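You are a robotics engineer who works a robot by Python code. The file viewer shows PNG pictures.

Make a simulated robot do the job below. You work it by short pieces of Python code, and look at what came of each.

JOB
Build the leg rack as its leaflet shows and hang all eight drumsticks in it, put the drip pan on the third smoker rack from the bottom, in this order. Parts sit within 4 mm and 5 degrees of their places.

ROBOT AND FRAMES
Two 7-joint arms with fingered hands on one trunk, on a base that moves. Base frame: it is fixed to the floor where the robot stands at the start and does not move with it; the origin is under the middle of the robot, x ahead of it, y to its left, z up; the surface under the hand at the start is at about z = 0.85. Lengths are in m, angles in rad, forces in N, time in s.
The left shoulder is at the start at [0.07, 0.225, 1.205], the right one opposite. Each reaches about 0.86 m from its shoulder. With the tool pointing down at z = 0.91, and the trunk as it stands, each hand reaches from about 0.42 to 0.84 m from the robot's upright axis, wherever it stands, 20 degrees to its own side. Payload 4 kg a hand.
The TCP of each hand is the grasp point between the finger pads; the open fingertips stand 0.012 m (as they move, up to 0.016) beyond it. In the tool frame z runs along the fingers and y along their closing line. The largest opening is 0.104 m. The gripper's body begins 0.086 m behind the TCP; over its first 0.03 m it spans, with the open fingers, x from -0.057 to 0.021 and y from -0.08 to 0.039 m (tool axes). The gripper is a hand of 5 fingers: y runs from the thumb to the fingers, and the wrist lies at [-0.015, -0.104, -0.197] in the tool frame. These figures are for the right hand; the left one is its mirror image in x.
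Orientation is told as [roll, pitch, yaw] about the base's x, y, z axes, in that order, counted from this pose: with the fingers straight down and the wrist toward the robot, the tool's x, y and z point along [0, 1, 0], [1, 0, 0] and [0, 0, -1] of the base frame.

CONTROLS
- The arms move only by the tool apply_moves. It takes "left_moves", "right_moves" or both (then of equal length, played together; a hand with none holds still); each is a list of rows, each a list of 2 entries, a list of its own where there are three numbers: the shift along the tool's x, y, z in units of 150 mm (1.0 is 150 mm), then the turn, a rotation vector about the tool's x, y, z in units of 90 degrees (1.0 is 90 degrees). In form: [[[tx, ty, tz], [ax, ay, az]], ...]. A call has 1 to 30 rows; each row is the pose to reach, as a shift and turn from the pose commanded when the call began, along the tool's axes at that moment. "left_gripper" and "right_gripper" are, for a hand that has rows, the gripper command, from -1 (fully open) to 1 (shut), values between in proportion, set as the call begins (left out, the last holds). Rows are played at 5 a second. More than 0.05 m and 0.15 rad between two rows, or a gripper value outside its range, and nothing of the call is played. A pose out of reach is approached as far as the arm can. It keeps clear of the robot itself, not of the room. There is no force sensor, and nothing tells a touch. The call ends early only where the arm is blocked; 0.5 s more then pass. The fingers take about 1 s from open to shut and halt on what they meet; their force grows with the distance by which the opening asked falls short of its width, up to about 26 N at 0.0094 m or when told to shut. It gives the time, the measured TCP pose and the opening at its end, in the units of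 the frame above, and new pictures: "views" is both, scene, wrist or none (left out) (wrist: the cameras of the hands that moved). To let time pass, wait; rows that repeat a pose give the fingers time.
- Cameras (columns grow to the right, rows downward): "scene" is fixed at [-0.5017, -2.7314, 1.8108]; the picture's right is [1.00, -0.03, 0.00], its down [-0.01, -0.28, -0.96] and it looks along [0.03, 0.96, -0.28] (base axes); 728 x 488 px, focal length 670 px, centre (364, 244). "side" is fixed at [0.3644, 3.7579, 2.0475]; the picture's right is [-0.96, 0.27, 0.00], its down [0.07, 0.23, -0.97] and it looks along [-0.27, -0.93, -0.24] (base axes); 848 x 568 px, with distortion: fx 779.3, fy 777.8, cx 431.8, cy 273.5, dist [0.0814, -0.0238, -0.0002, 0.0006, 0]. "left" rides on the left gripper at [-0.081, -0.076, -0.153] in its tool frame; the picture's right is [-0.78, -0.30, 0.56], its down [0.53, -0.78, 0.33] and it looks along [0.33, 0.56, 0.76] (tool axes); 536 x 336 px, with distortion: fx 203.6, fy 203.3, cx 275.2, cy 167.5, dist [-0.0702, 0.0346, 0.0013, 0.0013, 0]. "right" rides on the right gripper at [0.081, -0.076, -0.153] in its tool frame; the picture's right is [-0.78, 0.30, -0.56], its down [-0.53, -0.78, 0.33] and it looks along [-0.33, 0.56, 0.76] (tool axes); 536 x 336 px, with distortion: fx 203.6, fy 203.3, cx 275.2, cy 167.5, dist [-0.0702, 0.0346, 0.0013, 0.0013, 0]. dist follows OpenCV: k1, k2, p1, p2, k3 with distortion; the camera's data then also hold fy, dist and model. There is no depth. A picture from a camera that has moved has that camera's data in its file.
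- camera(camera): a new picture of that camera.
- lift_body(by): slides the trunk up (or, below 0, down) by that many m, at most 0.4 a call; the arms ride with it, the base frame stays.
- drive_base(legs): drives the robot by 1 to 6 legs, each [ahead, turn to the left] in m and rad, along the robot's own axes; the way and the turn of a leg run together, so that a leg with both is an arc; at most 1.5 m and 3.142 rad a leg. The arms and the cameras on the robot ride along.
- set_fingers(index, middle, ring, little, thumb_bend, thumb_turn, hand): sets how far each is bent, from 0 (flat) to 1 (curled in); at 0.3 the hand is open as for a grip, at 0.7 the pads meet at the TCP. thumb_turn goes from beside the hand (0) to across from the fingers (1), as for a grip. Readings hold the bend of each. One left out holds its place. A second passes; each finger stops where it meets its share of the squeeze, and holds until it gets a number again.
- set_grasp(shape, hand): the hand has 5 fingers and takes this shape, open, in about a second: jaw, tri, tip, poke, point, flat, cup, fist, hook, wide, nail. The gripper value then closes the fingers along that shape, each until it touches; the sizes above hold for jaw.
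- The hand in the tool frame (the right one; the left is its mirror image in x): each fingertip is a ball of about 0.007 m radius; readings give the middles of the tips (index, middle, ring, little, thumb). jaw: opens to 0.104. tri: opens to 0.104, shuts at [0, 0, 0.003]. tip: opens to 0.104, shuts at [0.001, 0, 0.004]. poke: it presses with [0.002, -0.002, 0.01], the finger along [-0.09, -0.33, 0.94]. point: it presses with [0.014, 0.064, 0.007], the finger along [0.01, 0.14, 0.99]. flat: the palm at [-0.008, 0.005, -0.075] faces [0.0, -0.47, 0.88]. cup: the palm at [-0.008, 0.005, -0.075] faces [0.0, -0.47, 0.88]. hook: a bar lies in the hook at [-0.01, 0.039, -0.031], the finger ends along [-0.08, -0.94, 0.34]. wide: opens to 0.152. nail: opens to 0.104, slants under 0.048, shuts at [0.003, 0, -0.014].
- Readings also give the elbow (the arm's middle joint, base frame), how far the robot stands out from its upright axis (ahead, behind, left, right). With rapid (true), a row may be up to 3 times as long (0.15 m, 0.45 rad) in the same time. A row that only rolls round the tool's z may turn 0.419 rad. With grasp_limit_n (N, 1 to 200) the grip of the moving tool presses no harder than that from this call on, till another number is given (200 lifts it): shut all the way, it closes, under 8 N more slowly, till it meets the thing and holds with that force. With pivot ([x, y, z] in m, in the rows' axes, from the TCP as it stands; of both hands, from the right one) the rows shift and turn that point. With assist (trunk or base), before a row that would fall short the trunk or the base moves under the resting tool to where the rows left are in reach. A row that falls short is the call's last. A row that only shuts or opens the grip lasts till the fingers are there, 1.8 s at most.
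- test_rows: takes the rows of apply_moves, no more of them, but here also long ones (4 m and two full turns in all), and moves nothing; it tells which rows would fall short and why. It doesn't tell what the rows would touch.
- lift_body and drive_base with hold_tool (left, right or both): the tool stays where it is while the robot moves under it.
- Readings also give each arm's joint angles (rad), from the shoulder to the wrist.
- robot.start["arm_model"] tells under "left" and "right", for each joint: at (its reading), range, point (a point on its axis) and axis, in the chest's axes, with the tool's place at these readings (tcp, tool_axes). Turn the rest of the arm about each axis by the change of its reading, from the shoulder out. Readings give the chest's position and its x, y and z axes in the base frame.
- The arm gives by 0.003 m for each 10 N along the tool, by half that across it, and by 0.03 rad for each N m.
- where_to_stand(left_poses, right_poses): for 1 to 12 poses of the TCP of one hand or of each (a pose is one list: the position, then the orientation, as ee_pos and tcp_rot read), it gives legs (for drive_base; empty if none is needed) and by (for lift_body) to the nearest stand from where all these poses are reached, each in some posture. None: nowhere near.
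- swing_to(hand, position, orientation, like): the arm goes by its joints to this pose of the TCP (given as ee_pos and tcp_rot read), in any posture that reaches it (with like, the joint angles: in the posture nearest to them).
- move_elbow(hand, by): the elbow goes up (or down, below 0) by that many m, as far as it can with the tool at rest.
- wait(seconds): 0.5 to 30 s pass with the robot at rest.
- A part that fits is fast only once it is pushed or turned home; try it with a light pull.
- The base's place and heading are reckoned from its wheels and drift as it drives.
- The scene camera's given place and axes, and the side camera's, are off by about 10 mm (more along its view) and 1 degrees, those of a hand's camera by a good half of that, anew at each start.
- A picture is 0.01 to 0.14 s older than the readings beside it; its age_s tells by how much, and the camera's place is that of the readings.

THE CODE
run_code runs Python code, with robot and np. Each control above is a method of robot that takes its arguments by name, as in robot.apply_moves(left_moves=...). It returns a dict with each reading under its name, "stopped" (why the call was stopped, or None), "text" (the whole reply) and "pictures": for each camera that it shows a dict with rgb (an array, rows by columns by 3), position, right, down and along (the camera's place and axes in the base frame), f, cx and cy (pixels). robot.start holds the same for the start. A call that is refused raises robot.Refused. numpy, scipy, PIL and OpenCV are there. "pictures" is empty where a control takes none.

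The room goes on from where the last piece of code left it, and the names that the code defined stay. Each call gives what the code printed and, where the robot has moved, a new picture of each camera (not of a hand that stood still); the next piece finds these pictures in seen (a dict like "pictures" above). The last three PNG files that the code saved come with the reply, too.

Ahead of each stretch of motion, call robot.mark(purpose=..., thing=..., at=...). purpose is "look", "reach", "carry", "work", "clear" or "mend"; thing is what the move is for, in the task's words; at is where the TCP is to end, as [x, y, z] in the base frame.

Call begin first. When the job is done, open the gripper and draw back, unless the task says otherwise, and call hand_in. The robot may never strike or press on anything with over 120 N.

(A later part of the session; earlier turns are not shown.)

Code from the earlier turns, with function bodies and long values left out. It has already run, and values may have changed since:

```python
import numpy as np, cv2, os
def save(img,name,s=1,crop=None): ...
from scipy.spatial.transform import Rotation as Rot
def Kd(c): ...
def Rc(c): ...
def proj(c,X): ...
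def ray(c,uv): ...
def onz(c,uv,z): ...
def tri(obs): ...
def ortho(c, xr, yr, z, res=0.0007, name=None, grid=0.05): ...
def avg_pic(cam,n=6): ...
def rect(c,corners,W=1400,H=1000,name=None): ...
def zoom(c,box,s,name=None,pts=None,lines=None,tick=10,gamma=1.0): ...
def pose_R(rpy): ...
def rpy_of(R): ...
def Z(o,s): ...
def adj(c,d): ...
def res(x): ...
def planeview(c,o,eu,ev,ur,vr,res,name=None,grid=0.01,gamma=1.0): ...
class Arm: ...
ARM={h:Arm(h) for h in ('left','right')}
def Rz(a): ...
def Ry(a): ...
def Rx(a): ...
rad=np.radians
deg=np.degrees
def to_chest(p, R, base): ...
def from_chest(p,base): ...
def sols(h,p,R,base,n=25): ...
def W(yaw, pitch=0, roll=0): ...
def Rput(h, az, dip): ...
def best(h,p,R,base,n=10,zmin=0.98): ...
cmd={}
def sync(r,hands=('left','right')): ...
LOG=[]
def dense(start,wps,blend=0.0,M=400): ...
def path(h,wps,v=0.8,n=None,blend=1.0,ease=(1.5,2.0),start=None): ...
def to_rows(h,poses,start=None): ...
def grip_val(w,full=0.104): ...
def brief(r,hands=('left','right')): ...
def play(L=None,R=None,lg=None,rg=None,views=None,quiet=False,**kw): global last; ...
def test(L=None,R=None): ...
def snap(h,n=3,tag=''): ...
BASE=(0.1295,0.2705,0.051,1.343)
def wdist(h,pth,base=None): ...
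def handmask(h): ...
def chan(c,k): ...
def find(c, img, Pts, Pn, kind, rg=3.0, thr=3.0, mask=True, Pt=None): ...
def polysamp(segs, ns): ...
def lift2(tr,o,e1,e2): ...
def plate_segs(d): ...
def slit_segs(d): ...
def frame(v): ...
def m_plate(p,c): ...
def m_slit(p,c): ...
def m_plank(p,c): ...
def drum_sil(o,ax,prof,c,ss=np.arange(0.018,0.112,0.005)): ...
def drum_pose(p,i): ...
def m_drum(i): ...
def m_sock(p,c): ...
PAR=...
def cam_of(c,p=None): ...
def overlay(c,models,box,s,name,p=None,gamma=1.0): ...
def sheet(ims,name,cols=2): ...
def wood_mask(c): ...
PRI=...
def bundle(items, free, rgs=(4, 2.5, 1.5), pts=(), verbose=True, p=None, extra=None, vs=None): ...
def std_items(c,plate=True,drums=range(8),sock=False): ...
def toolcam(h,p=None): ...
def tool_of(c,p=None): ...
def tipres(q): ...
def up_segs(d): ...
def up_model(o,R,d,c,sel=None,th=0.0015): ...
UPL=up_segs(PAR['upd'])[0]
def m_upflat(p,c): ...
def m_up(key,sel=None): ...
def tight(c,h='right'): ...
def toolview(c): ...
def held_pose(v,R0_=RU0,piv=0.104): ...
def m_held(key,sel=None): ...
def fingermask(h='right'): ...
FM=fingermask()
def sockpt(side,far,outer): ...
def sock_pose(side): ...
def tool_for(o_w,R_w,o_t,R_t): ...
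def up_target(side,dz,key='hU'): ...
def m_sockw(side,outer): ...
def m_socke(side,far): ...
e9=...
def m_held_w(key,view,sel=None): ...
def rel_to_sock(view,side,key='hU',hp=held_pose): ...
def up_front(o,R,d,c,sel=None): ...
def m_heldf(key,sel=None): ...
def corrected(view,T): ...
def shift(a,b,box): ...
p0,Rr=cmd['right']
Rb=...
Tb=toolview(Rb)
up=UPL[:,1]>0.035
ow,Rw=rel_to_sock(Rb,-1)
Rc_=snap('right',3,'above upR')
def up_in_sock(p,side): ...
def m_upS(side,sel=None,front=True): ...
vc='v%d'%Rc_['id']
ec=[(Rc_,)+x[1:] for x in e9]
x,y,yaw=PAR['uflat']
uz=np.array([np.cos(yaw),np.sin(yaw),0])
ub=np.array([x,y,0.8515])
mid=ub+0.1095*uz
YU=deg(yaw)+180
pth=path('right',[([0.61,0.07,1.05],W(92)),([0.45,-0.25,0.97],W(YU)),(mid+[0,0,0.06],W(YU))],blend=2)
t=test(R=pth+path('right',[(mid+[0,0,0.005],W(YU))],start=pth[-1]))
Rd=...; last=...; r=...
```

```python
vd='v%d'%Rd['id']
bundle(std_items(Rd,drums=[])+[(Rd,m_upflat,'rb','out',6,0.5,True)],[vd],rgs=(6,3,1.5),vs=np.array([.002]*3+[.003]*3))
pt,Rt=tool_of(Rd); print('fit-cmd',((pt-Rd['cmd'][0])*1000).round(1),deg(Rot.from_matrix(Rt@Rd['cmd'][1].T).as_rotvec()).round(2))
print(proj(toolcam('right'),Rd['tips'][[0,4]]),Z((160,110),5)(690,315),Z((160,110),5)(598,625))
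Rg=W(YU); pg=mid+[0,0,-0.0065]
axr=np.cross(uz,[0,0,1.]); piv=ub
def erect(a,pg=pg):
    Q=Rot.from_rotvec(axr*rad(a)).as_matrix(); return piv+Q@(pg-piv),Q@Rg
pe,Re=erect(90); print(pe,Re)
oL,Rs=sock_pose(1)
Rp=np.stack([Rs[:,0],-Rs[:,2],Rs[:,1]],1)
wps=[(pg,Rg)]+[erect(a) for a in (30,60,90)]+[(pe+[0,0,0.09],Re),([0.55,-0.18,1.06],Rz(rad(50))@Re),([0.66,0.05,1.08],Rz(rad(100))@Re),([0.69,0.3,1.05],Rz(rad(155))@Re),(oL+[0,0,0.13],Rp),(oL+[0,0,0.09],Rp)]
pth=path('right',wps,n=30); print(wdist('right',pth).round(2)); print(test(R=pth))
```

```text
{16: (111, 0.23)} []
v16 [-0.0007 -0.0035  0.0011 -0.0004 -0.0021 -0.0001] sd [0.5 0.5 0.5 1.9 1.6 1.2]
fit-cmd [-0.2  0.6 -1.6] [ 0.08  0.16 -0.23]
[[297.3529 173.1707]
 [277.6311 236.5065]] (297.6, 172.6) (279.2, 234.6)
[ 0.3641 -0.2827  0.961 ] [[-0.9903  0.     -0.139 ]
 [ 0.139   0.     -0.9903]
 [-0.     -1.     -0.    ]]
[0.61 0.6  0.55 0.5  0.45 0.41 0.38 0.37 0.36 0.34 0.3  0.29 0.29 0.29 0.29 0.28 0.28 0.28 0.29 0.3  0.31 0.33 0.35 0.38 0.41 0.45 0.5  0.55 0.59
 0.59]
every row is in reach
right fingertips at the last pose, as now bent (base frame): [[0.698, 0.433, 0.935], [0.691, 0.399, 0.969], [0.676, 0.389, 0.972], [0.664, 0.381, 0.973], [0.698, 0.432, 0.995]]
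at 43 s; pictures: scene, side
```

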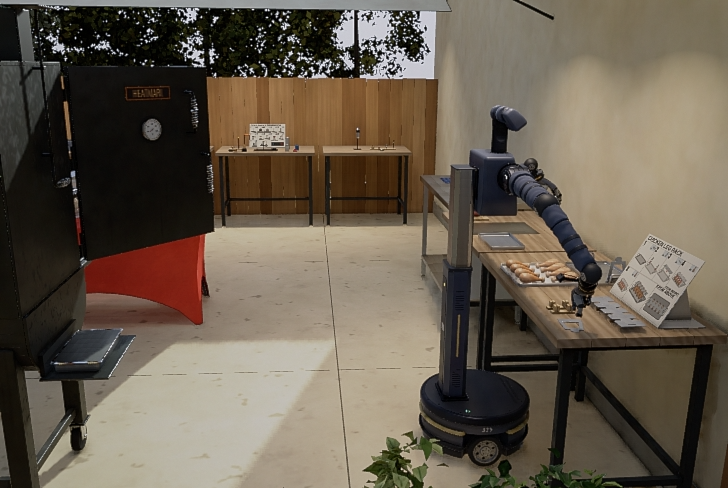

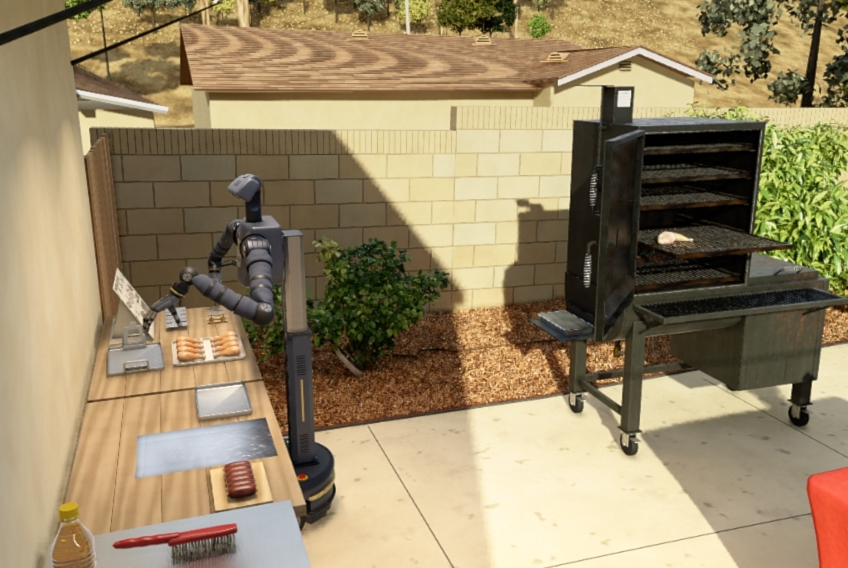

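```python
pg=mid+[0.0012,-0.0006,-0.007]
r=play(R=path('right',[(pg,Rg)],v=0.35,ease=(1,3))); print(r['right_fingertips'],r['right_bend'])
Re_=snap('right',3,'nails down'); Re_['id']=len(LOG)-1; ve='v%d'%Re_['id']; PAR[ve]=PAR[vd].copy()
bundle(std_items(Re_,drums=[])+[(Re_,m_upflat,'rb','out',6,0.5,True)],[ve],rgs=(4,2,1.5),vs=np.array([.003]*3+[.004]*3))
pt,Rt=tool_of(Re_); print('fit-cmd',((pt-Re_['cmd'][0])*1000).round(1),pt)
zoom(Re_,(220,110,360,280),6,'a.png',tick=0,gamma=0.7)
```

```text
t 44.6 stopped None chest [0.1309, 0.2688, 1.3436] base [0.1272, 0.2723, 0.049]
  right pos [0.351, -0.3866, 0.8438] err mm [-0.  -1.3 -0.7] deg [ 0.   0.3 -0.1] w 0.0444 q [0.098, 1.206, -0.869, 0.41, 2.505, -1.511, -2.667] elb [0.2542, -0.2518, 1.2144]
[[0.001, 0.0299, -0.0145], [-0.0085, -0.0037, -0.0463], [-0.0251, -0.0071, -0.0547], [-0.0371, -0.0075, -0.0619], [0.0012, -0.0299, -0.0148]] [0.62, 0.93, 0.95, 0.96, 0.4, 1.0]
{17: (87, 0.2)} []
v17 [ 0.0006 -0.0012  0.0015  0.0001  0.0015 -0.0064] sd [0.3 0.5 0.6 2.6 1.6 1.3]
fit-cmd [-1.5  1.  -0.7] [ 0.3496 -0.3843  0.8438]
at 45 s; pictures: scene, right, side, a.png
```

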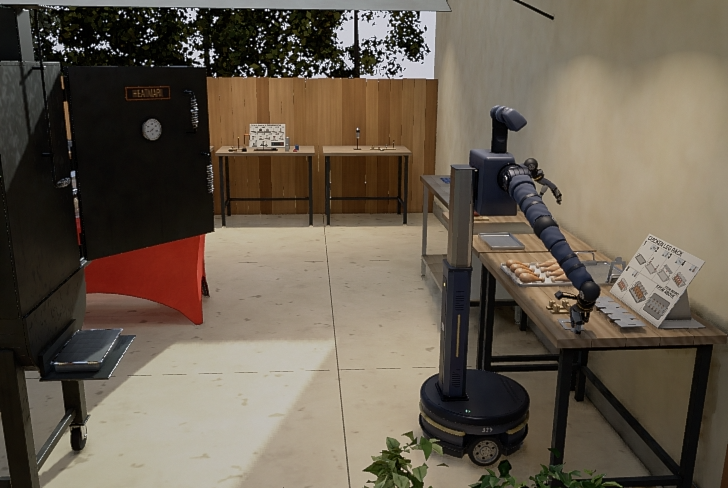

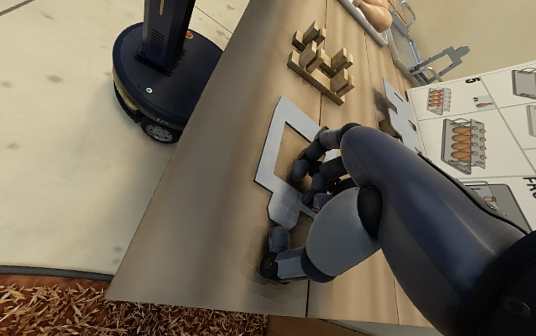

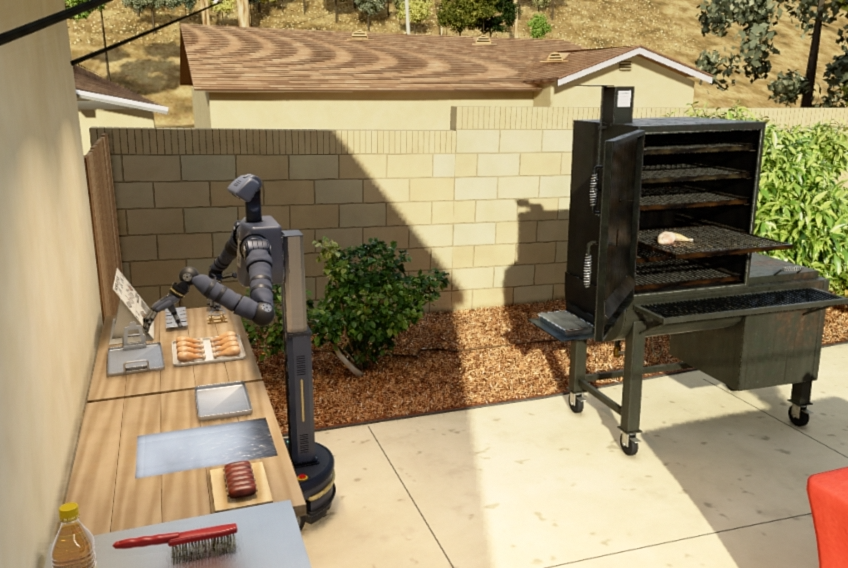

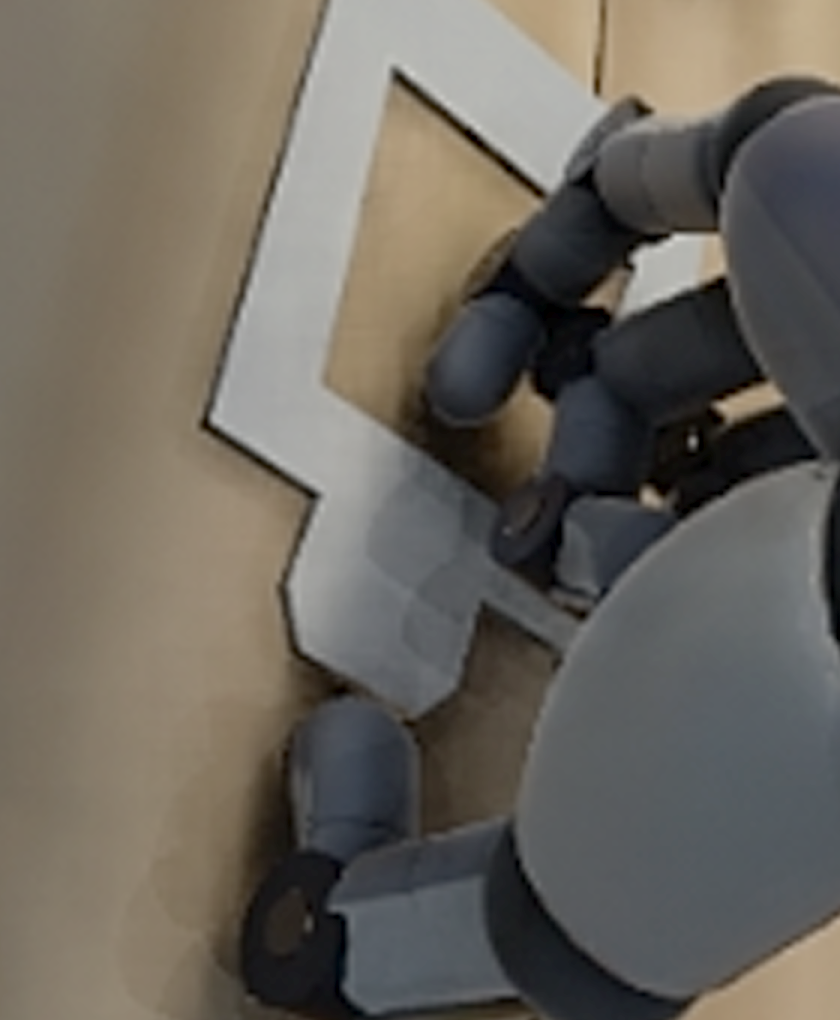

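```python
pg=pg+[0,0,-0.002]
r=play(R=[(pg,Rg)]); print(r['right_fingertips'])
r=play(R=[(pg,Rg)],rg=1.0,grasp_limit_n=5); print(r['right_fingertips'],r['right_bend'])
Rf=snap('right',3,'nails shut'); Rf['id']=len(LOG)-1
zoom(Rf,(220,80,360,280),5,'a.png',tick=0,gamma=0.7)
```

```text
t 45.8 stopped None chest [0.1309, 0.2692, 1.3436] base [0.1272, 0.2723, 0.049]
  right pos [0.3512, -0.3869, 0.8433] err mm [ 0.2 -1.6  0.8] deg [-0.1  0.4 -0.1] w 0.0439 q [0.106, 1.201, -0.873, 0.396, 2.498, -1.517, -2.67] elb [0.2556, -0.2512, 1.213]
[[0.0014, 0.0287, -0.0132], [-0.0085, -0.0037, -0.0463], [-0.0251, -0.0071, -0.0547], [-0.0371, -0.0075, -0.0619], [0.0012, -0.0299, -0.0148]]
t 46.5 stopped None chest [0.131, 0.2692, 1.3436] base [0.1272, 0.2723, 0.049]
  right pos [0.3519, -0.3871, 0.8447] err mm [ 0.9 -1.8  2.2] deg [ 0.   0.2 -0.1] w 0.033 q [0.106, 1.199, -0.873, 0.396, 2.498, -1.517, -2.67] elb [0.2556, -0.2512, 1.213]
[[0.0017, 0.0219, -0.0146], [-0.0085, -0.0037, -0.0463], [-0.0251, -0.0071, -0.0547], [-0.0371, -0.0075, -0.0619], [0.0023, -0.0248, -0.0145]] [0.71, 0.93, 0.95, 0.96, 0.46, 1.0]
at 46 s; pictures: scene, right, side, a.png
```

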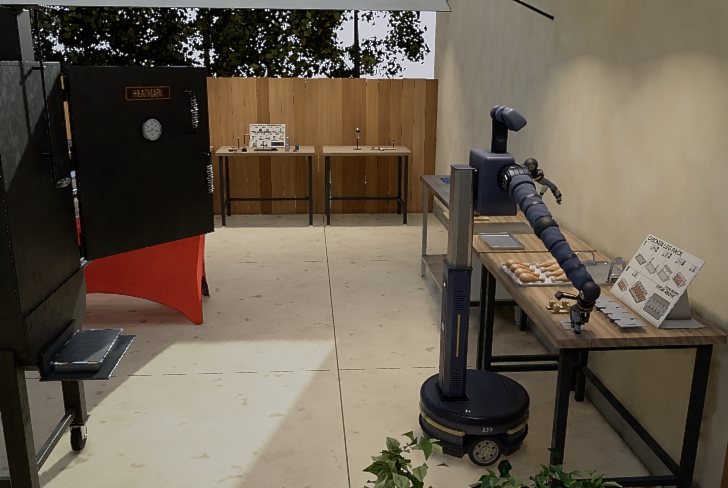

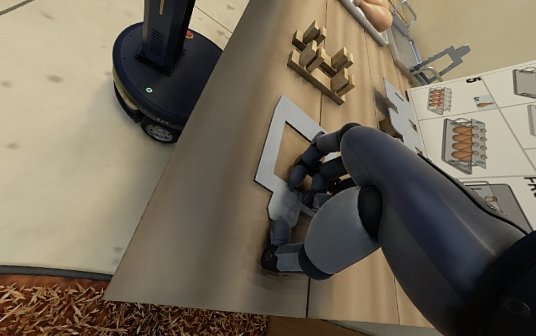

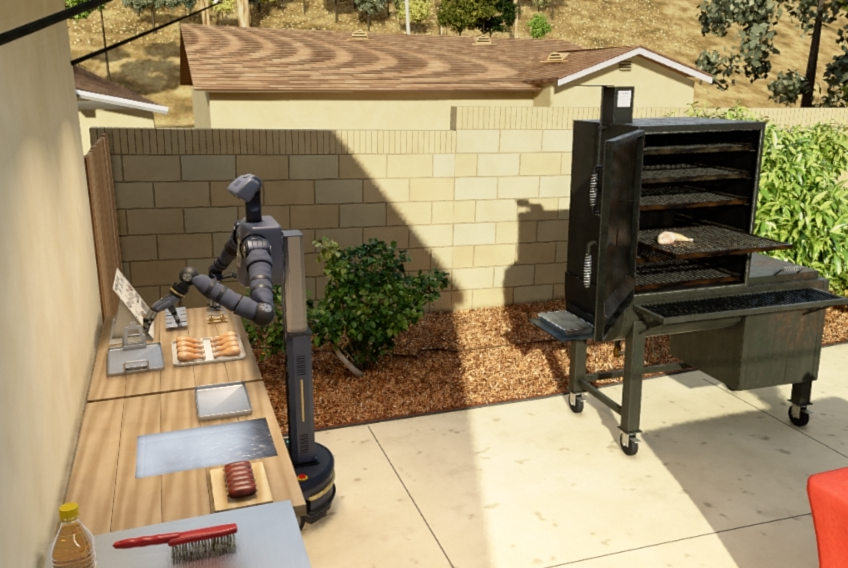

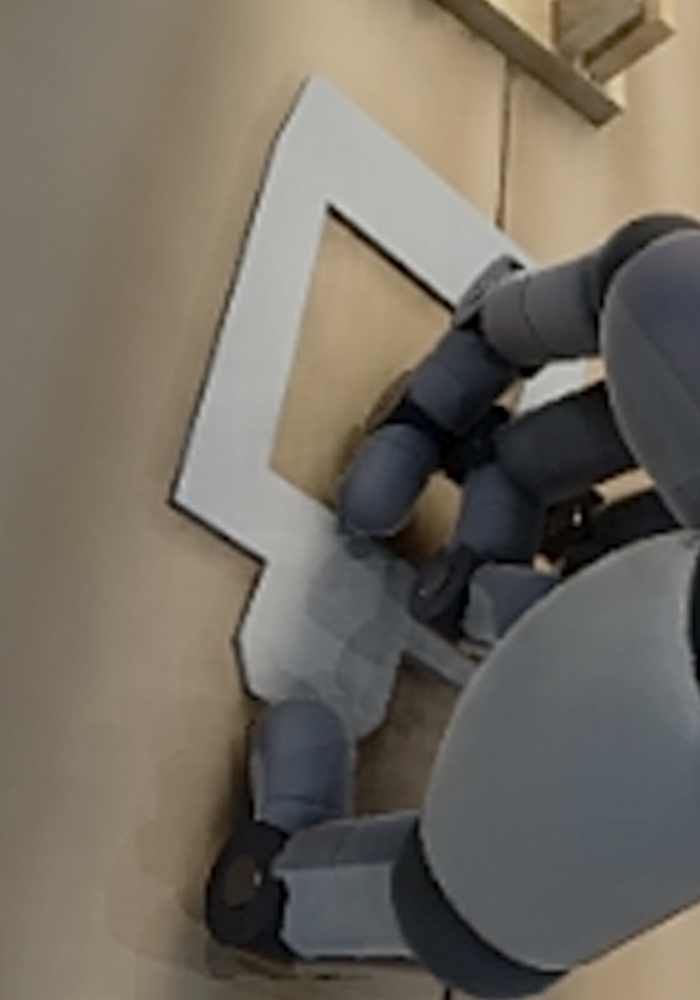

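```python
pg1=pg+[0,0,0.002]
r=play(R=[(pg1,Rg),erect(3,pg1),erect(7,pg1),erect(11,pg1)]); print(r['right_fingertips'],r['right_bend'])
Rg_=snap('right',3,'nails lift'); Rg_['id']=len(LOG)-1
sheet([zoom(c,(220,80,360,280),4.5,tick=0,gamma=0.7) for c in (Rf,Rg_)],'a.png')
```

```text
t 47.8 stopped None chest [0.1314, 0.2705, 1.3428] base [0.1272, 0.2723, 0.049]
  right pos [0.3513, -0.3865, 0.8651] err mm [ 0.2 -1.8 -0.5] deg [-0.3 -0.1 -0.1] w 0.0292 q [-0.333, 1.513, -0.745, 0.986, 2.704, -1.051, -2.56] elb [0.2341, -0.2801, 1.3067]
[[0.0015, 0.0204, -0.0131], [-0.0095, -0.0044, -0.055], [-0.0241, -0.0069, -0.0628], [-0.0365, -0.0071, -0.068], [0.0022, -0.0251, -0.0136]] [0.71, 0.99, 1.0, 1.0, 0.5, 1.0]
at 48 s; pictures: scene, right, side, a.png
```

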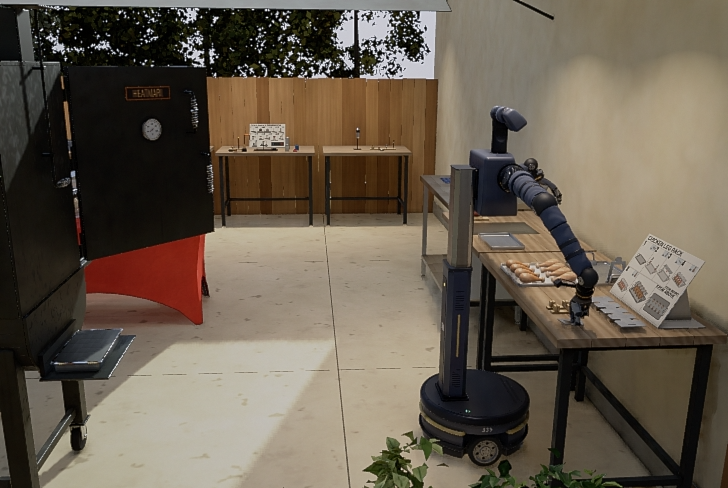

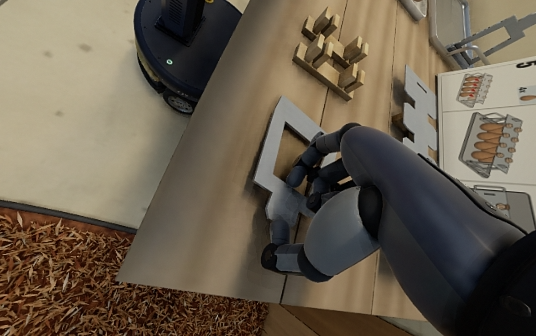

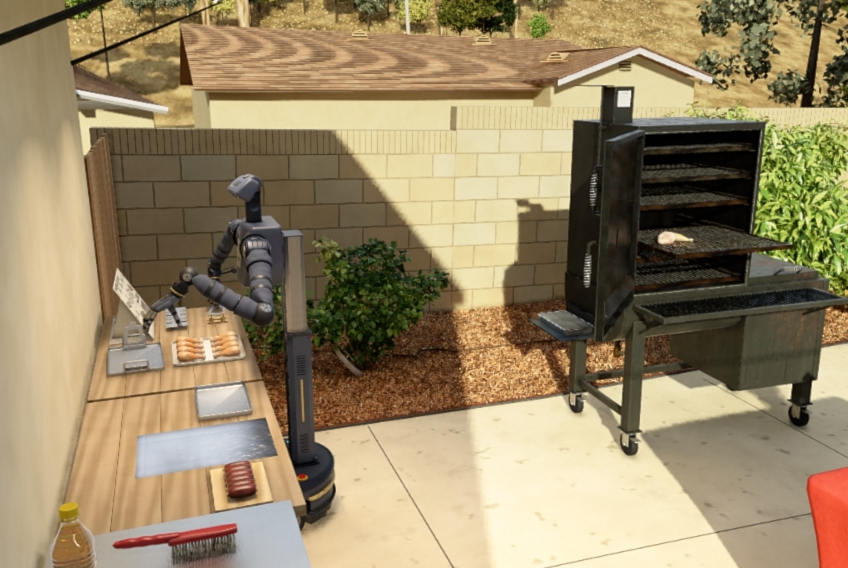

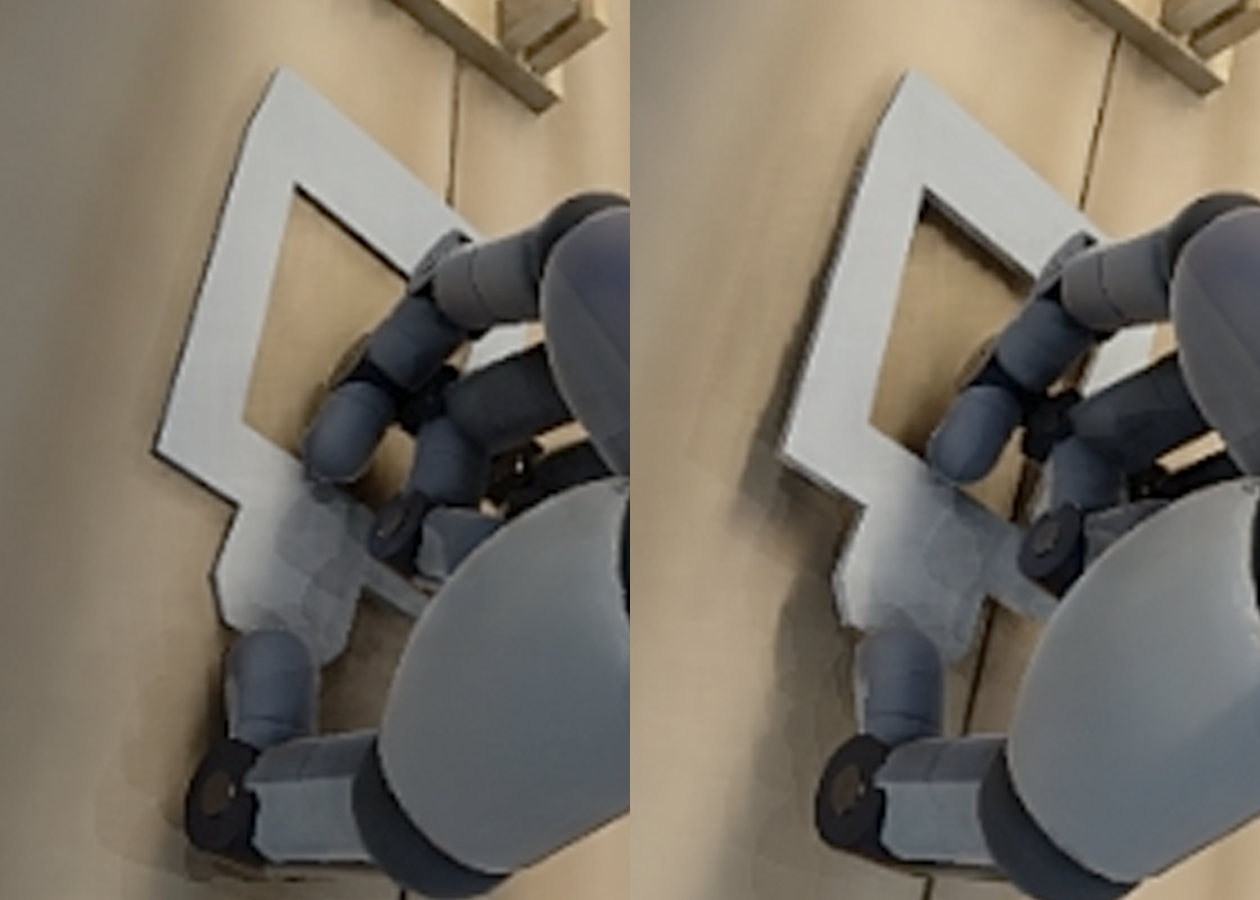

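```python
wps=[(erect(a,pg1)[0]+[0,0,0.003*a/90],erect(a,pg1)[1]) for a in range(20,91,10)]
pth=path('right',wps,v=0.7,blend=0.3)
t=test(R=pth); print(t.split('\n')[0])
if 'short' not in t:
    r=play(R=pth); print(r['right_fingertips'],r['right_bend'])
    Rh=snap('right',3,'erect'); Rh['id']=len(LOG)-1
    sheet([zoom(c,(220,80,360,280),4.5,tick=0,gamma=0.7) for c in (Rg_,Rh)],'a.png')
```

```text
every row is in reach
t 52.3 stopped None chest [0.1302, 0.2697, 1.3423] base [0.1272, 0.2723, 0.049]
  right pos [0.3647, -0.2843, 0.9628] err mm [-0.6 -0.9 -1.6] deg [-0.1 -0.4 -0.1] w 0.029 q [0.079, 1.377, -0.995, 2.058, 0.417, -1.766, -0.421] elb [0.246, -0.2696, 1.2625]
[[0.0017, 0.0219, -0.0128], [-0.0086, -0.0034, -0.0567], [-0.0251, -0.0062, -0.0639], [-0.0356, -0.0056, -0.0686], [0.0018, -0.0239, -0.0147]] [0.7, 1.0, 1.0, 1.0, 0.5, 1.0]
at 52 s; pictures: scene, right, side, a.png
```

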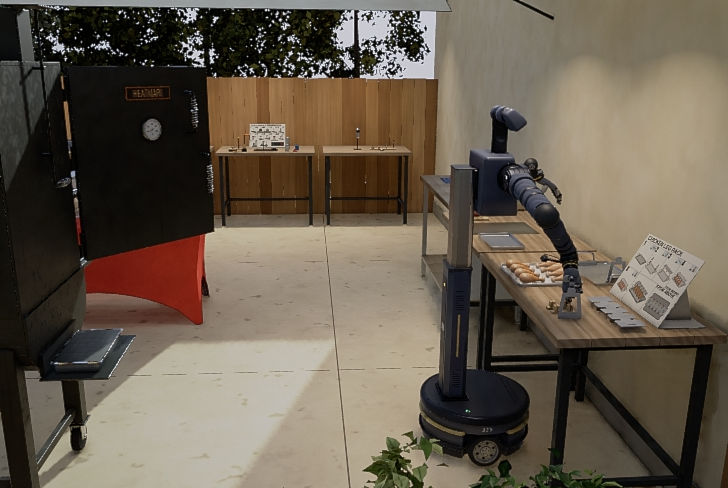

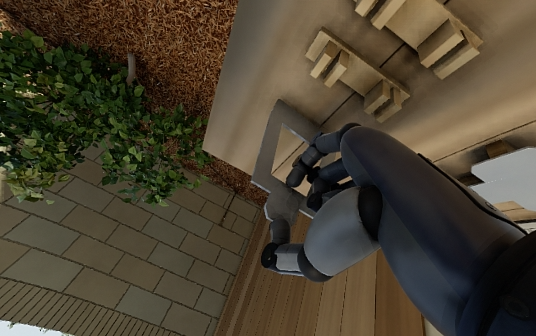

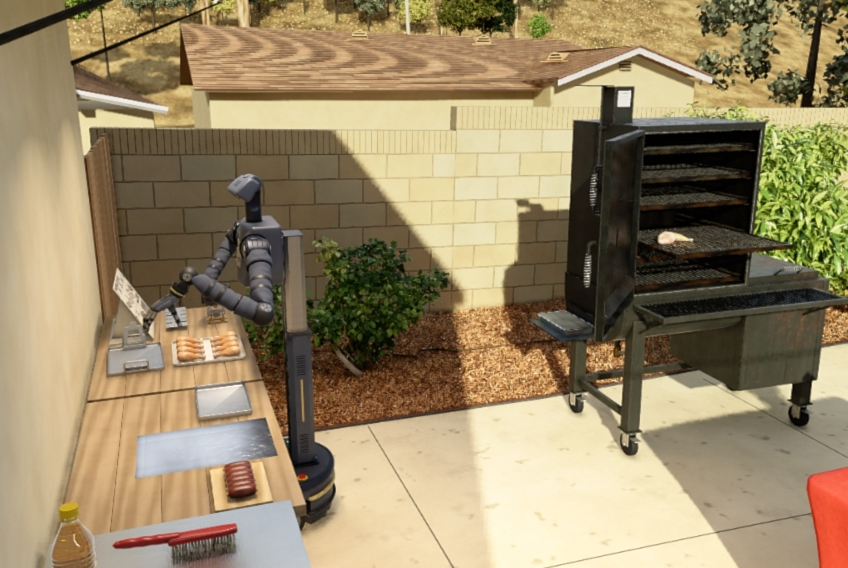

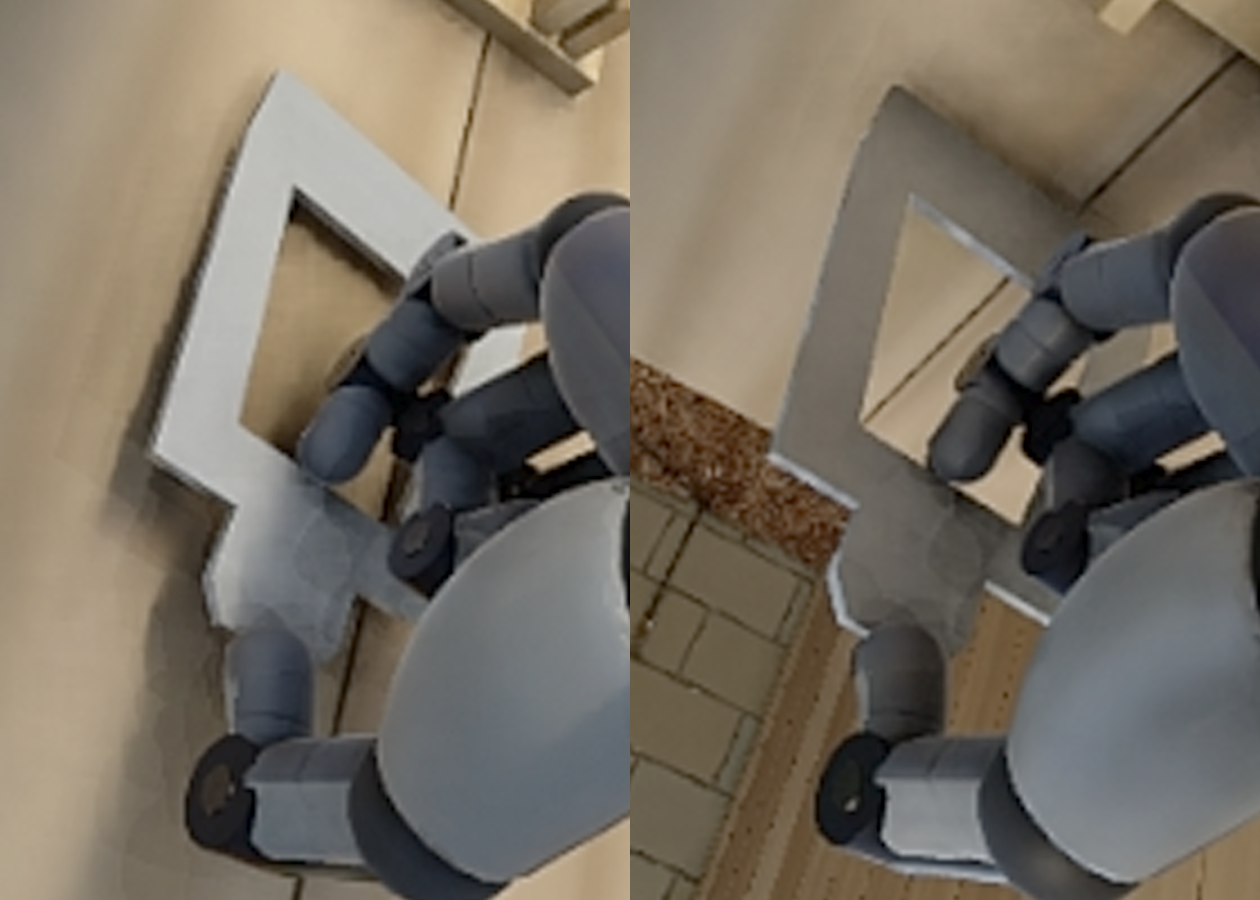

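```python
RU1=np.array([[0,0,-1],[1,0,0],[0,-1,0.]]).T
hp1=lambda v: held_pose(v,RU1,0.1095)
def m_h1(sel=None,front=False): return lambda p,c: (up_front if front else up_model)(*hp1(p['hV']),p['upd'],c,sel)
m=np.full((336,536),255,np.uint8); cv2.fillPoly(m,[np.array([(283,186),(283,170),(305,140),(320,125),(345,115),(536,200),(536,336),(255,336),(255,240),(266,214),(292,214),(297,190)],np.int32)],0); NM=m>0
PAR['hV']=np.array([0.002,-0.001,-0.009,0.03,0,0]); PRI['hV']=(PAR['hV'].copy(),np.array([.003,.002,.002,.1,.1,.1]))
Th=toolview(Rh)
bundle([(Th,m_h1(),'rb','out',3,0.4,NM)],['hV'],rgs=(5,3,1.5)); print(hp1(PAR['hV'])[0],deg(PAR['hV'][3:]))
a=overlay(Th,[m_h1()],(235,85,335,235),5,None,gamma=0.7)
def up_target1(dz):
    o,Rs=sock_pose(1); Rw=np.stack([-Rs[:,1],Rs[:,0],Rs[:,2]],1); return tool_for(o+[0,0,dz],Rw,*hp1(PAR['hV']))
T=up_target1(0.014); print(T)
robot.mark(purpose='carry',thing='second upright into the left socket of the drip pan',at=list(map(float,up_target1(-0.019)[0])))
p0,Re=cmd['right']
wps=[(p0+[0.01,0,0.07],Re),([0.52,-0.20,1.06],Rz(rad(50))@Re),([0.615,0.03,1.08],Rz(rad(100))@Re),([0.64,0.27,1.08],Rz(rad(145))@Re),(T[0]+[0,-0.01,0.035],T[1]),T]
pth=path('right',wps,v=0.7,blend=1.5,ease=(3,4)); print(len(pth),wdist('right',pth).min())
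t=test(R=pth); print(t.split('\n')[0])
if 'short' not in t and abs(deg(PAR['hV'][3:])).max()<8:
    r=play(R=pth); print(r['right_fingertips'])
    Ri=snap('right',4,'over sockL'); Ri['id']=len(LOG)-1
    Li=snap('left',4,'watch sockL'); Li['id']=len(LOG)-1
    sheet([a,zoom(Ri,(235,70,355,220),5,gamma=0.7),zoom(Li,(400,0,520,150),5,gamma=0.7)],'a.png',3)
```

```text
{1020: (41, 0.26)} []
hV [ 0.0031 -0.0035 -0.0113  0.0391 -0.1072  0.0089] sd [ 0.5  0.8  1.3  6.9 12.2  4.8]
[ 0.0019  0.106  -0.0071] [ 2.2414 -6.1398  0.5074]
(array([0.6923, 0.46  , 0.9957]), array([[ 0.9998,  0.0103,  0.0172],
       [-0.0168, -0.0387,  0.9991],
       [ 0.0109, -0.9992, -0.0386]]))
37 0.25036768041342433
right hand would fall short: row 28 (row 28: the arm would meet the robot's body; short by 0.034 m and 4.52 rad; another posture of the arm reaches the last pose; with assist the robot looks for a place from which the rows are in reach)
at 52 s; pictures: scene, side
```

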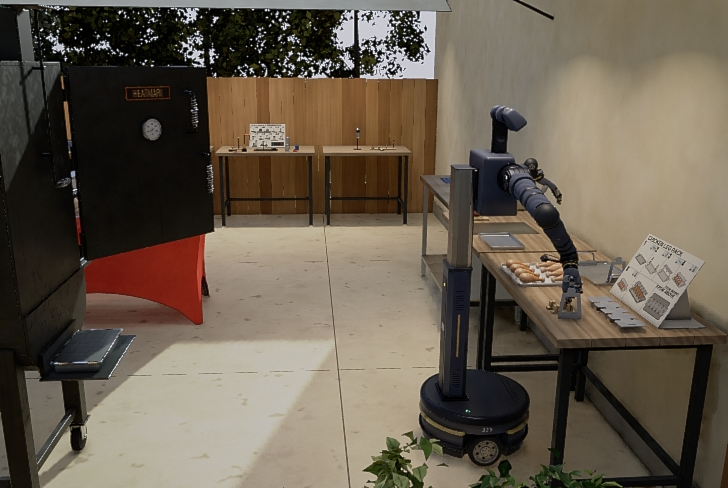

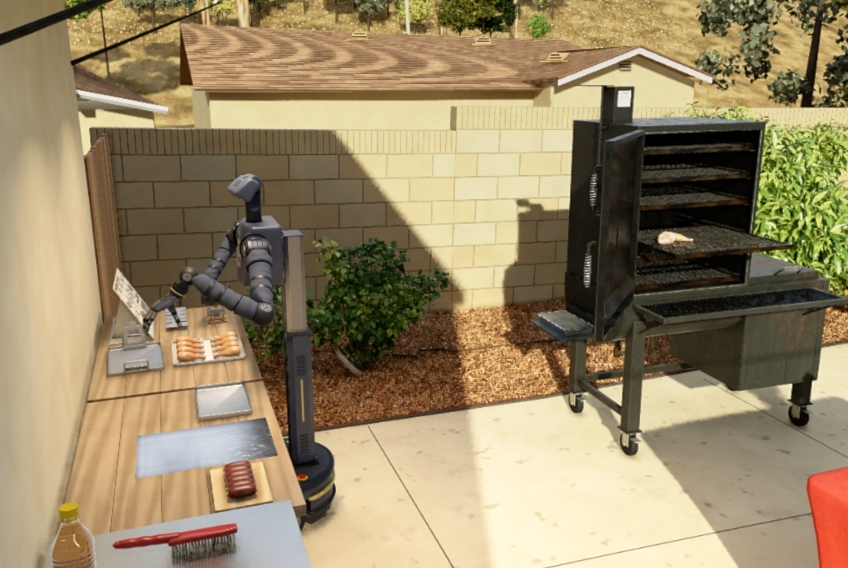

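```python
def simulate(h,pth,q=None,base=None,every=4,show=True):
    base=base or (last['chest position'][0],last['chest position'][1],0.051,last['chest position'][2]); a=ARM[h]; q=np.array(q if q is not None else last[h+'_joint angles']); out=[]
    for i,(p,R) in enumerate(pth):
        q2,e=a.ik(*to_chest(p,R,base),q,marg=0.02); _,_,Ps,_=a.fk(q2,True)
        if show and (i%every==0 or i==len(pth)-1 or e>1e-3): print(i,q2.round(2),'dq',round(float(np.abs(q2-q).max()),2),'e',round(float(e),3),'elb',from_chest(Ps[3],base).round(2))
        q=q2; out.append(q)
    return q
simulate('right',pth,every=3)
a.save('a.png')
```

```text
0 [ 0.09  1.39 -0.99  2.08  0.43 -1.78 -0.43] dq 0.02 e 0.0 elb [ 0.25 -0.27  1.27]
3 [ 0.15  1.49 -0.93  2.25  0.45 -1.84 -0.55] dq 0.08 e 0.0 elb [ 0.25 -0.28  1.3 ]
6 [ 0.18  1.46 -0.94  2.34  0.26 -1.8  -0.77] dq 0.07 e 0.0 elb [ 0.25 -0.28  1.29]
9 [ 0.2   1.47 -0.96  2.38  0.1  -1.65 -0.97] dq 0.07 e 0.0 elb [ 0.25 -0.28  1.3 ]
12 [ 0.23  1.42 -0.97  2.43 -0.02 -1.53 -1.19] dq 0.08 e 0.0 elb [ 0.25 -0.27  1.28]
15 [ 0.29  1.31 -0.99  2.47 -0.08 -1.42 -1.44] dq 0.09 e 0.0 elb [ 0.27 -0.26  1.25]
18 [ 0.38  1.19 -1.02  2.45 -0.03 -1.27 -1.71] dq 0.09 e 0.0 elb [ 0.29 -0.25  1.22]
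21 [ 0.5   1.06 -1.07  2.4   0.08 -1.12 -1.97] dq 0.09 e 0.0 elb [ 0.32 -0.23  1.19]
24 [ 0.65  0.9  -1.16  2.3   0.26 -0.98 -2.24] dq 0.09 e 0.0 elb [ 0.36 -0.19  1.17]
27 [ 0.83  0.75 -1.29  2.09  0.54 -0.79 -2.56] dq 0.11 e 0.0 elb [ 0.41 -0.15  1.18]
30 [ 1.13  0.57 -1.58  1.77  1.02 -0.51 -2.98] dq 0.2 e 0.0 elb [ 0.48 -0.1   1.22]
33 [ 1.69  0.01 -2.53  1.31  0.84  0.36 -2.22] dq 0.39 e 0.0 elb [0.54 0.07 1.36]
36 [ 1.58 -0.07 -2.55  1.13  0.72  0.44 -2.13] dq 0.01 e 0.0 elb [0.54 0.1  1.33]
at 52 s; pictures: a.png
```

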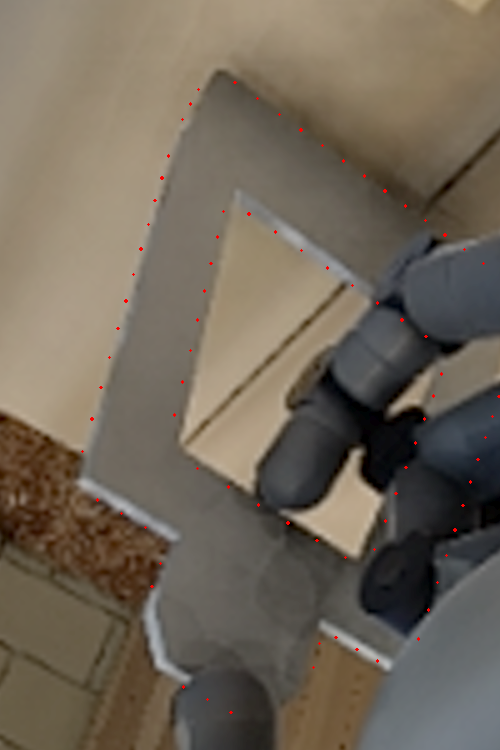

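```python
gl=lambda sel: (Th,m_h1(sel,True),'g','any',3,0.4,NM)
PAR['hV']=np.array([0.002,-0.002,-0.009,0.03,0,0])
bundle([(Th,m_h1(),'g','any',3,0.4,NM)],['hV'],rgs=(2.5,1.5)); print(hp1(PAR['hV'])[0],deg(PAR['hV'][3:]))
T=up_target1(0.014)
for s in sols('right',T[0],T[1],BASE,16)[:6]: print(round(s[0],2),s[1].round(2),s[2].round(2))
def variant(a1,a2,a3,x3,z):
    return [(p0+[0.01,0,0.07],Re),([0.53,-0.20,z-0.02],Rz(rad(a1))@Re),([0.63,0.03,z],Rz(rad(a2))@Re),([x3,0.27,z],Rz(rad(a3))@Re),(T[0]+[0,-0.01,0.035],T[1]),T]
for v in [(50,100,130,0.68,1.10),(50,95,120,0.70,1.12),(50,105,160,0.66,1.10),(60,120,175,0.62,1.10),(50,100,145,0.68,1.13)]:
    pth=path('right',variant(*v),v=0.7,blend=1.5,ease=(3,4)); print(v,len(pth),wdist('right',pth).min().round(3),test(R=pth).split('\n')[0][:150])
```

```text
{1020: (36, 0.32)} []
hV [ 0.0028 -0.0036 -0.0121  0.0431 -0.0773  0.0131] sd [ 0.5  0.8  1.3  7.4 12.1  4.5]
[ 0.0012  0.1058 -0.0075] [ 2.4677 -4.4266  0.7534]
0.42 [ 0.73  0.02 -0.8   1.1   1.22 -1.08  2.12] [0.44 0.07 1.11]
0.33 [ 1.32  0.14 -1.97  1.1   2.53 -0.46  1.84] [0.53 0.04 1.25]
0.22 [ 0.59 -0.18 -0.39  1.1   0.87 -1.3   1.98] [0.4  0.13 1.09]
0.12 [ 0.56 -0.28 -0.21  1.1   0.71 -1.38  1.89] [0.39 0.15 1.09]
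0.04 [ 1.57 -0.06 -2.52  1.1   0.62  0.46 -2.07] [0.54 0.1  1.33]
0.04 [ 1.57 -0.06 -2.53  1.1   0.62  0.46 -2.07] [0.54 0.1  1.33]
(50, 100, 130, 0.68, 1.1) 39 0.247 right hand would fall short: row 27 (row 27: the arm would meet the robot's body; short by 0.016 m and 4.555 rad; another posture of the arm reaches t
(50, 95, 120, 0.7, 1.12) 40 0.239 right hand would fall short: row 27 (row 27: the arm would meet the robot's body; short by 0.014 m and 4.538 rad; another posture of the arm reaches t
(50, 105, 160, 0.66, 1.1) 38 0.246 right hand would fall short: row 27 (row 27: the arm would meet the robot's body; short by 0.024 m and 4.381 rad; another posture of the arm reaches t
(60, 120, 175, 0.62, 1.1) 41 0.247 right hand would fall short: row 26 (row 26: the arm would meet the robot's body; short by 0.022 m and 3.962 rad; another posture of the arm reaches t
(50, 100, 145, 0.68, 1.13) 37 0.231 right hand would fall short: row 12, 13, 14, 15, 16, 27 (row 12: joint 4 at its end (1 is at the shoulder); short by 0.05 m and 0.175 rad; another pos
at 52 s; pictures: scene, side
```

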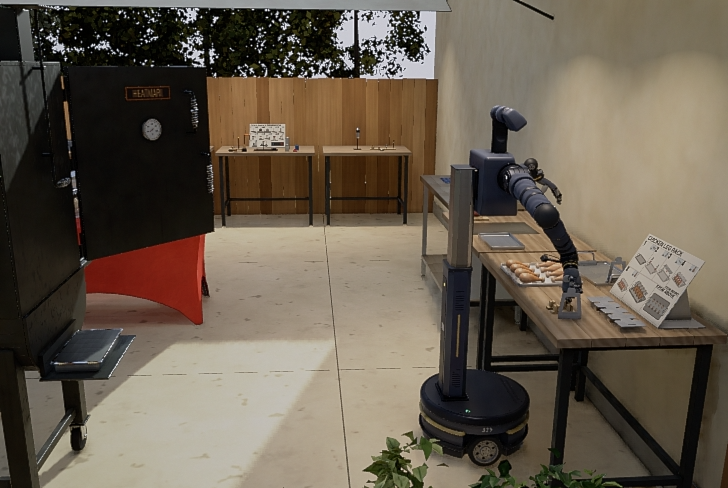

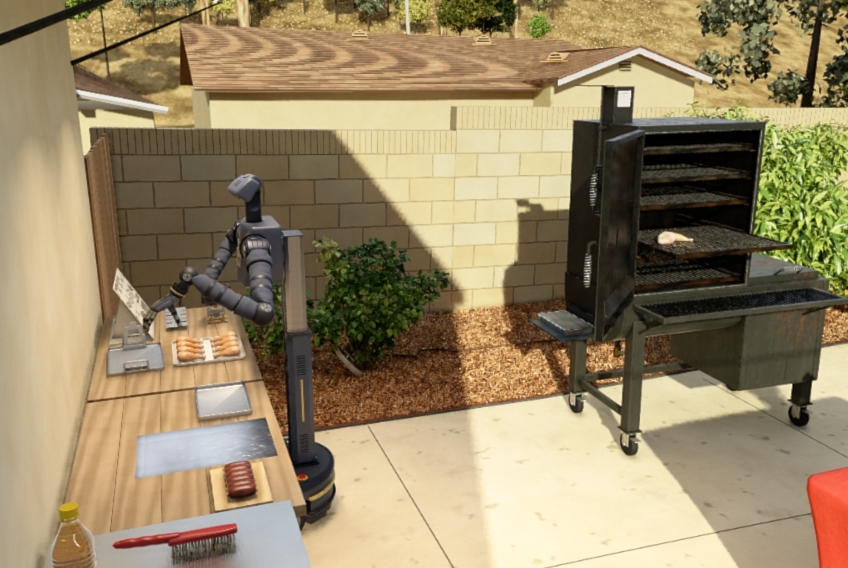

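```python
BASE=(0.1308,0.2697,0.051,1.343)
def fkw(h,q,base=None):
    base=base or BASE; p,R=ARM[h].fk(q); return from_chest(p,base),Rz(base[2])@R
def swing_eval(qa,qb,n=11):
    out=[]
    for s in np.linspace(0,1,n):
        p,R=fkw('right',qa+(qb-qa)*s); out.append((p,deg(np.arccos(-R[2,1])),deg(np.arctan2(R[1,2],R[0,2]))))
    return out
def manifold(h,p,R,q,k=25,step=0.08):
    a=ARM[h]; pc_,Rr=to_chest(p,R,BASE); res=[]
    for sg in (1,-1):
        qq=np.array(q,float); prev=None
        for i in range(k):
            qq,e=a.ik(pc_,Rr,qq)
            if e>1e-3: break
            res.append(qq.copy()); pp,_,Ps,As=a.fk(qq,True); J=np.vstack([np.cross(As,pp-Ps).T,As.T]); n=np.linalg.svd(J)[2][-1]
            n=n*np.sign(n@prev) if prev is not None else n*sg*np.sign(n[2]); prev=n; qq=qq+step*n
    return res
B=(T[0]+[0,-0.03,0.06],T[1])
qB,e=ARM['right'].ik(*to_chest(*B,BASE),[1.32,0.14,-1.97,1.1,-0.6,0.46,-1.3]); MB=manifold('right',*B,qB)
for nm,A in (('100',(np.array([0.63,0.03,1.09]),Rz(rad(100))@Re)),('125',(np.array([0.66,0.17,1.11]),Rz(rad(125))@Re))):
    qA,e=ARM['right'].ik(*to_chest(*A,BASE),[0.6,0.95,-1.1,2.3,0.2,-1.0,-2.1]); print(nm,qA.round(2),e)
    sc=[(max(o[1] for o in swing_eval(qA,q)),min(o[0][2] for o in swing_eval(qA,q)),q) for q in MB]; sc.sort(key=lambda x:x[0])
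    for s in sc[:1]+sc[5:6]+sc[12:13]: print(round(s[0],1),round(s[1],3),s[2].round(2))
    print([(o[0].round(2),round(o[1]),round(o[2])) for o in swing_eval(qA,sc[0][2],6)])
```

```text
100 [ 0.44  1.16 -0.98  2.41  0.07 -1.22 -1.81] 4.63541350262443e-06
17.4 1.032 [ 1.69  0.11 -2.39  1.31  0.31  0.4  -1.84]
17.7 1.019 [ 1.72  0.07 -2.46  1.31  0.49  0.43 -1.96]
18.9 1.007 [ 1.75  0.03 -2.54  1.31  0.66  0.46 -2.08]
[(array([0.63, 0.03, 1.09]), 0, 2), (array([0.67, 0.15, 1.05]), 11, 19), (array([0.67, 0.28, 1.04]), 17, 38), (array([0.66, 0.37, 1.03]), 16, 57), (array([0.66, 0.42, 1.03]), 10, 75), (array([0.69, 0.43, 1.06]), 3, 91)]
125 [ 0.71  0.92 -1.1   2.3   0.32 -1.07 -2.19] 8.63398700383238e-06
12.7 1.037 [ 1.73  0.06 -2.49  1.31  0.55  0.44 -2.  ]
13.0 1.03 [ 1.75  0.03 -2.54  1.31  0.66  0.46 -2.08]
14.7 1.055 [ 1.65  0.15 -2.31  1.31  0.12  0.39 -1.71]
[(array([0.66, 0.17, 1.11]), 0, 27), (array([0.66, 0.28, 1.09]), 9, 41), (array([0.65, 0.37, 1.07]), 13, 55), (array([0.64, 0.42, 1.05]), 12, 69), (array([0.65, 0.44, 1.04]), 7, 81), (array([0.69, 0.43, 1.06]), 3, 91)]
at 52 s; pictures: none, as the robot has not moved
```

```python
A=(np.array([0.66,0.22,1.11]),Rz(rad(130))@Re)
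pth=path('right',[(p0+[0.01,0,0.07],Re),([0.535,-0.20,1.07],Rz(rad(50))@Re),([0.64,0.03,1.095],Rz(rad(98))@Re),A],v=0.7,blend=1.5,ease=(3,4))
t=test(R=pth); print(len(pth),wdist('right',pth).min(),t.split('\n')[0])
if 'short' not in t:
    r=play(R=pth); print(r['right_fingertips'])
    Rj=snap('right',3,'mid carry'); Rj['id']=len(LOG)-1
    qA=np.array(r['right_joint angles'])
    for dy,dz,dyaw in ((-0.03,0.08,0),(-0.06,0.09,-15),(-0.02,0.06,0)):
        B=(T[0]+[0,dy,dz],Rz(rad(dyaw))@T[1])
        qB,e=ARM['right'].ik(*to_chest(*B,BASE),[1.6,0.15,-2.3,1.3,0.1,0.4,-1.7]); MB=[q for q in manifold('right',*B,qB) if q[2]>-2.45 and q[5]>0.2]
        sc=[(max(o[1] for o in swing_eval(qA,q)),min(o[0][2] for o in swing_eval(qA,q)),q) for q in MB]; sc.sort(key=lambda x:x[0])
        for s in sc[:1]: print(dy,dz,dyaw,round(s[0],1),round(s[1],3),s[2].round(2))
    zoom(Rj,(220,80,360,280),4,'a.png',tick=0,gamma=0.7)
```

```text
27 0.25760047980826134 every row is in reach
t 58.6 stopped None chest [0.1304, 0.2701, 1.3423] base [0.1272, 0.2723, 0.049]
  right pos [0.6609, 0.2187, 1.1103] err mm [ 0.9 -1.3  0.3] deg [-0.1  0.  -0.1] w 0.0298 q [0.738, 0.801, -1.122, 2.255, 0.346, -1.1, -2.269] elb [0.3934, -0.166, 1.1677]
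[[0.0025, 0.0208, -0.0135], [-0.0086, -0.0034, -0.0567], [-0.025, -0.0051, -0.0639], [-0.0356, -0.0056, -0.0686], [0.0021, -0.0252, -0.0144]]
-0.03 0.08 0 11.9 1.064 [ 1.76  0.1  -2.43  1.34  0.41  0.42 -1.88]
-0.02 0.06 0 11.3 1.042 [ 1.71  0.05 -2.45  1.29  0.47  0.42 -1.93]
at 59 s; pictures: scene, right, side, a.png
```

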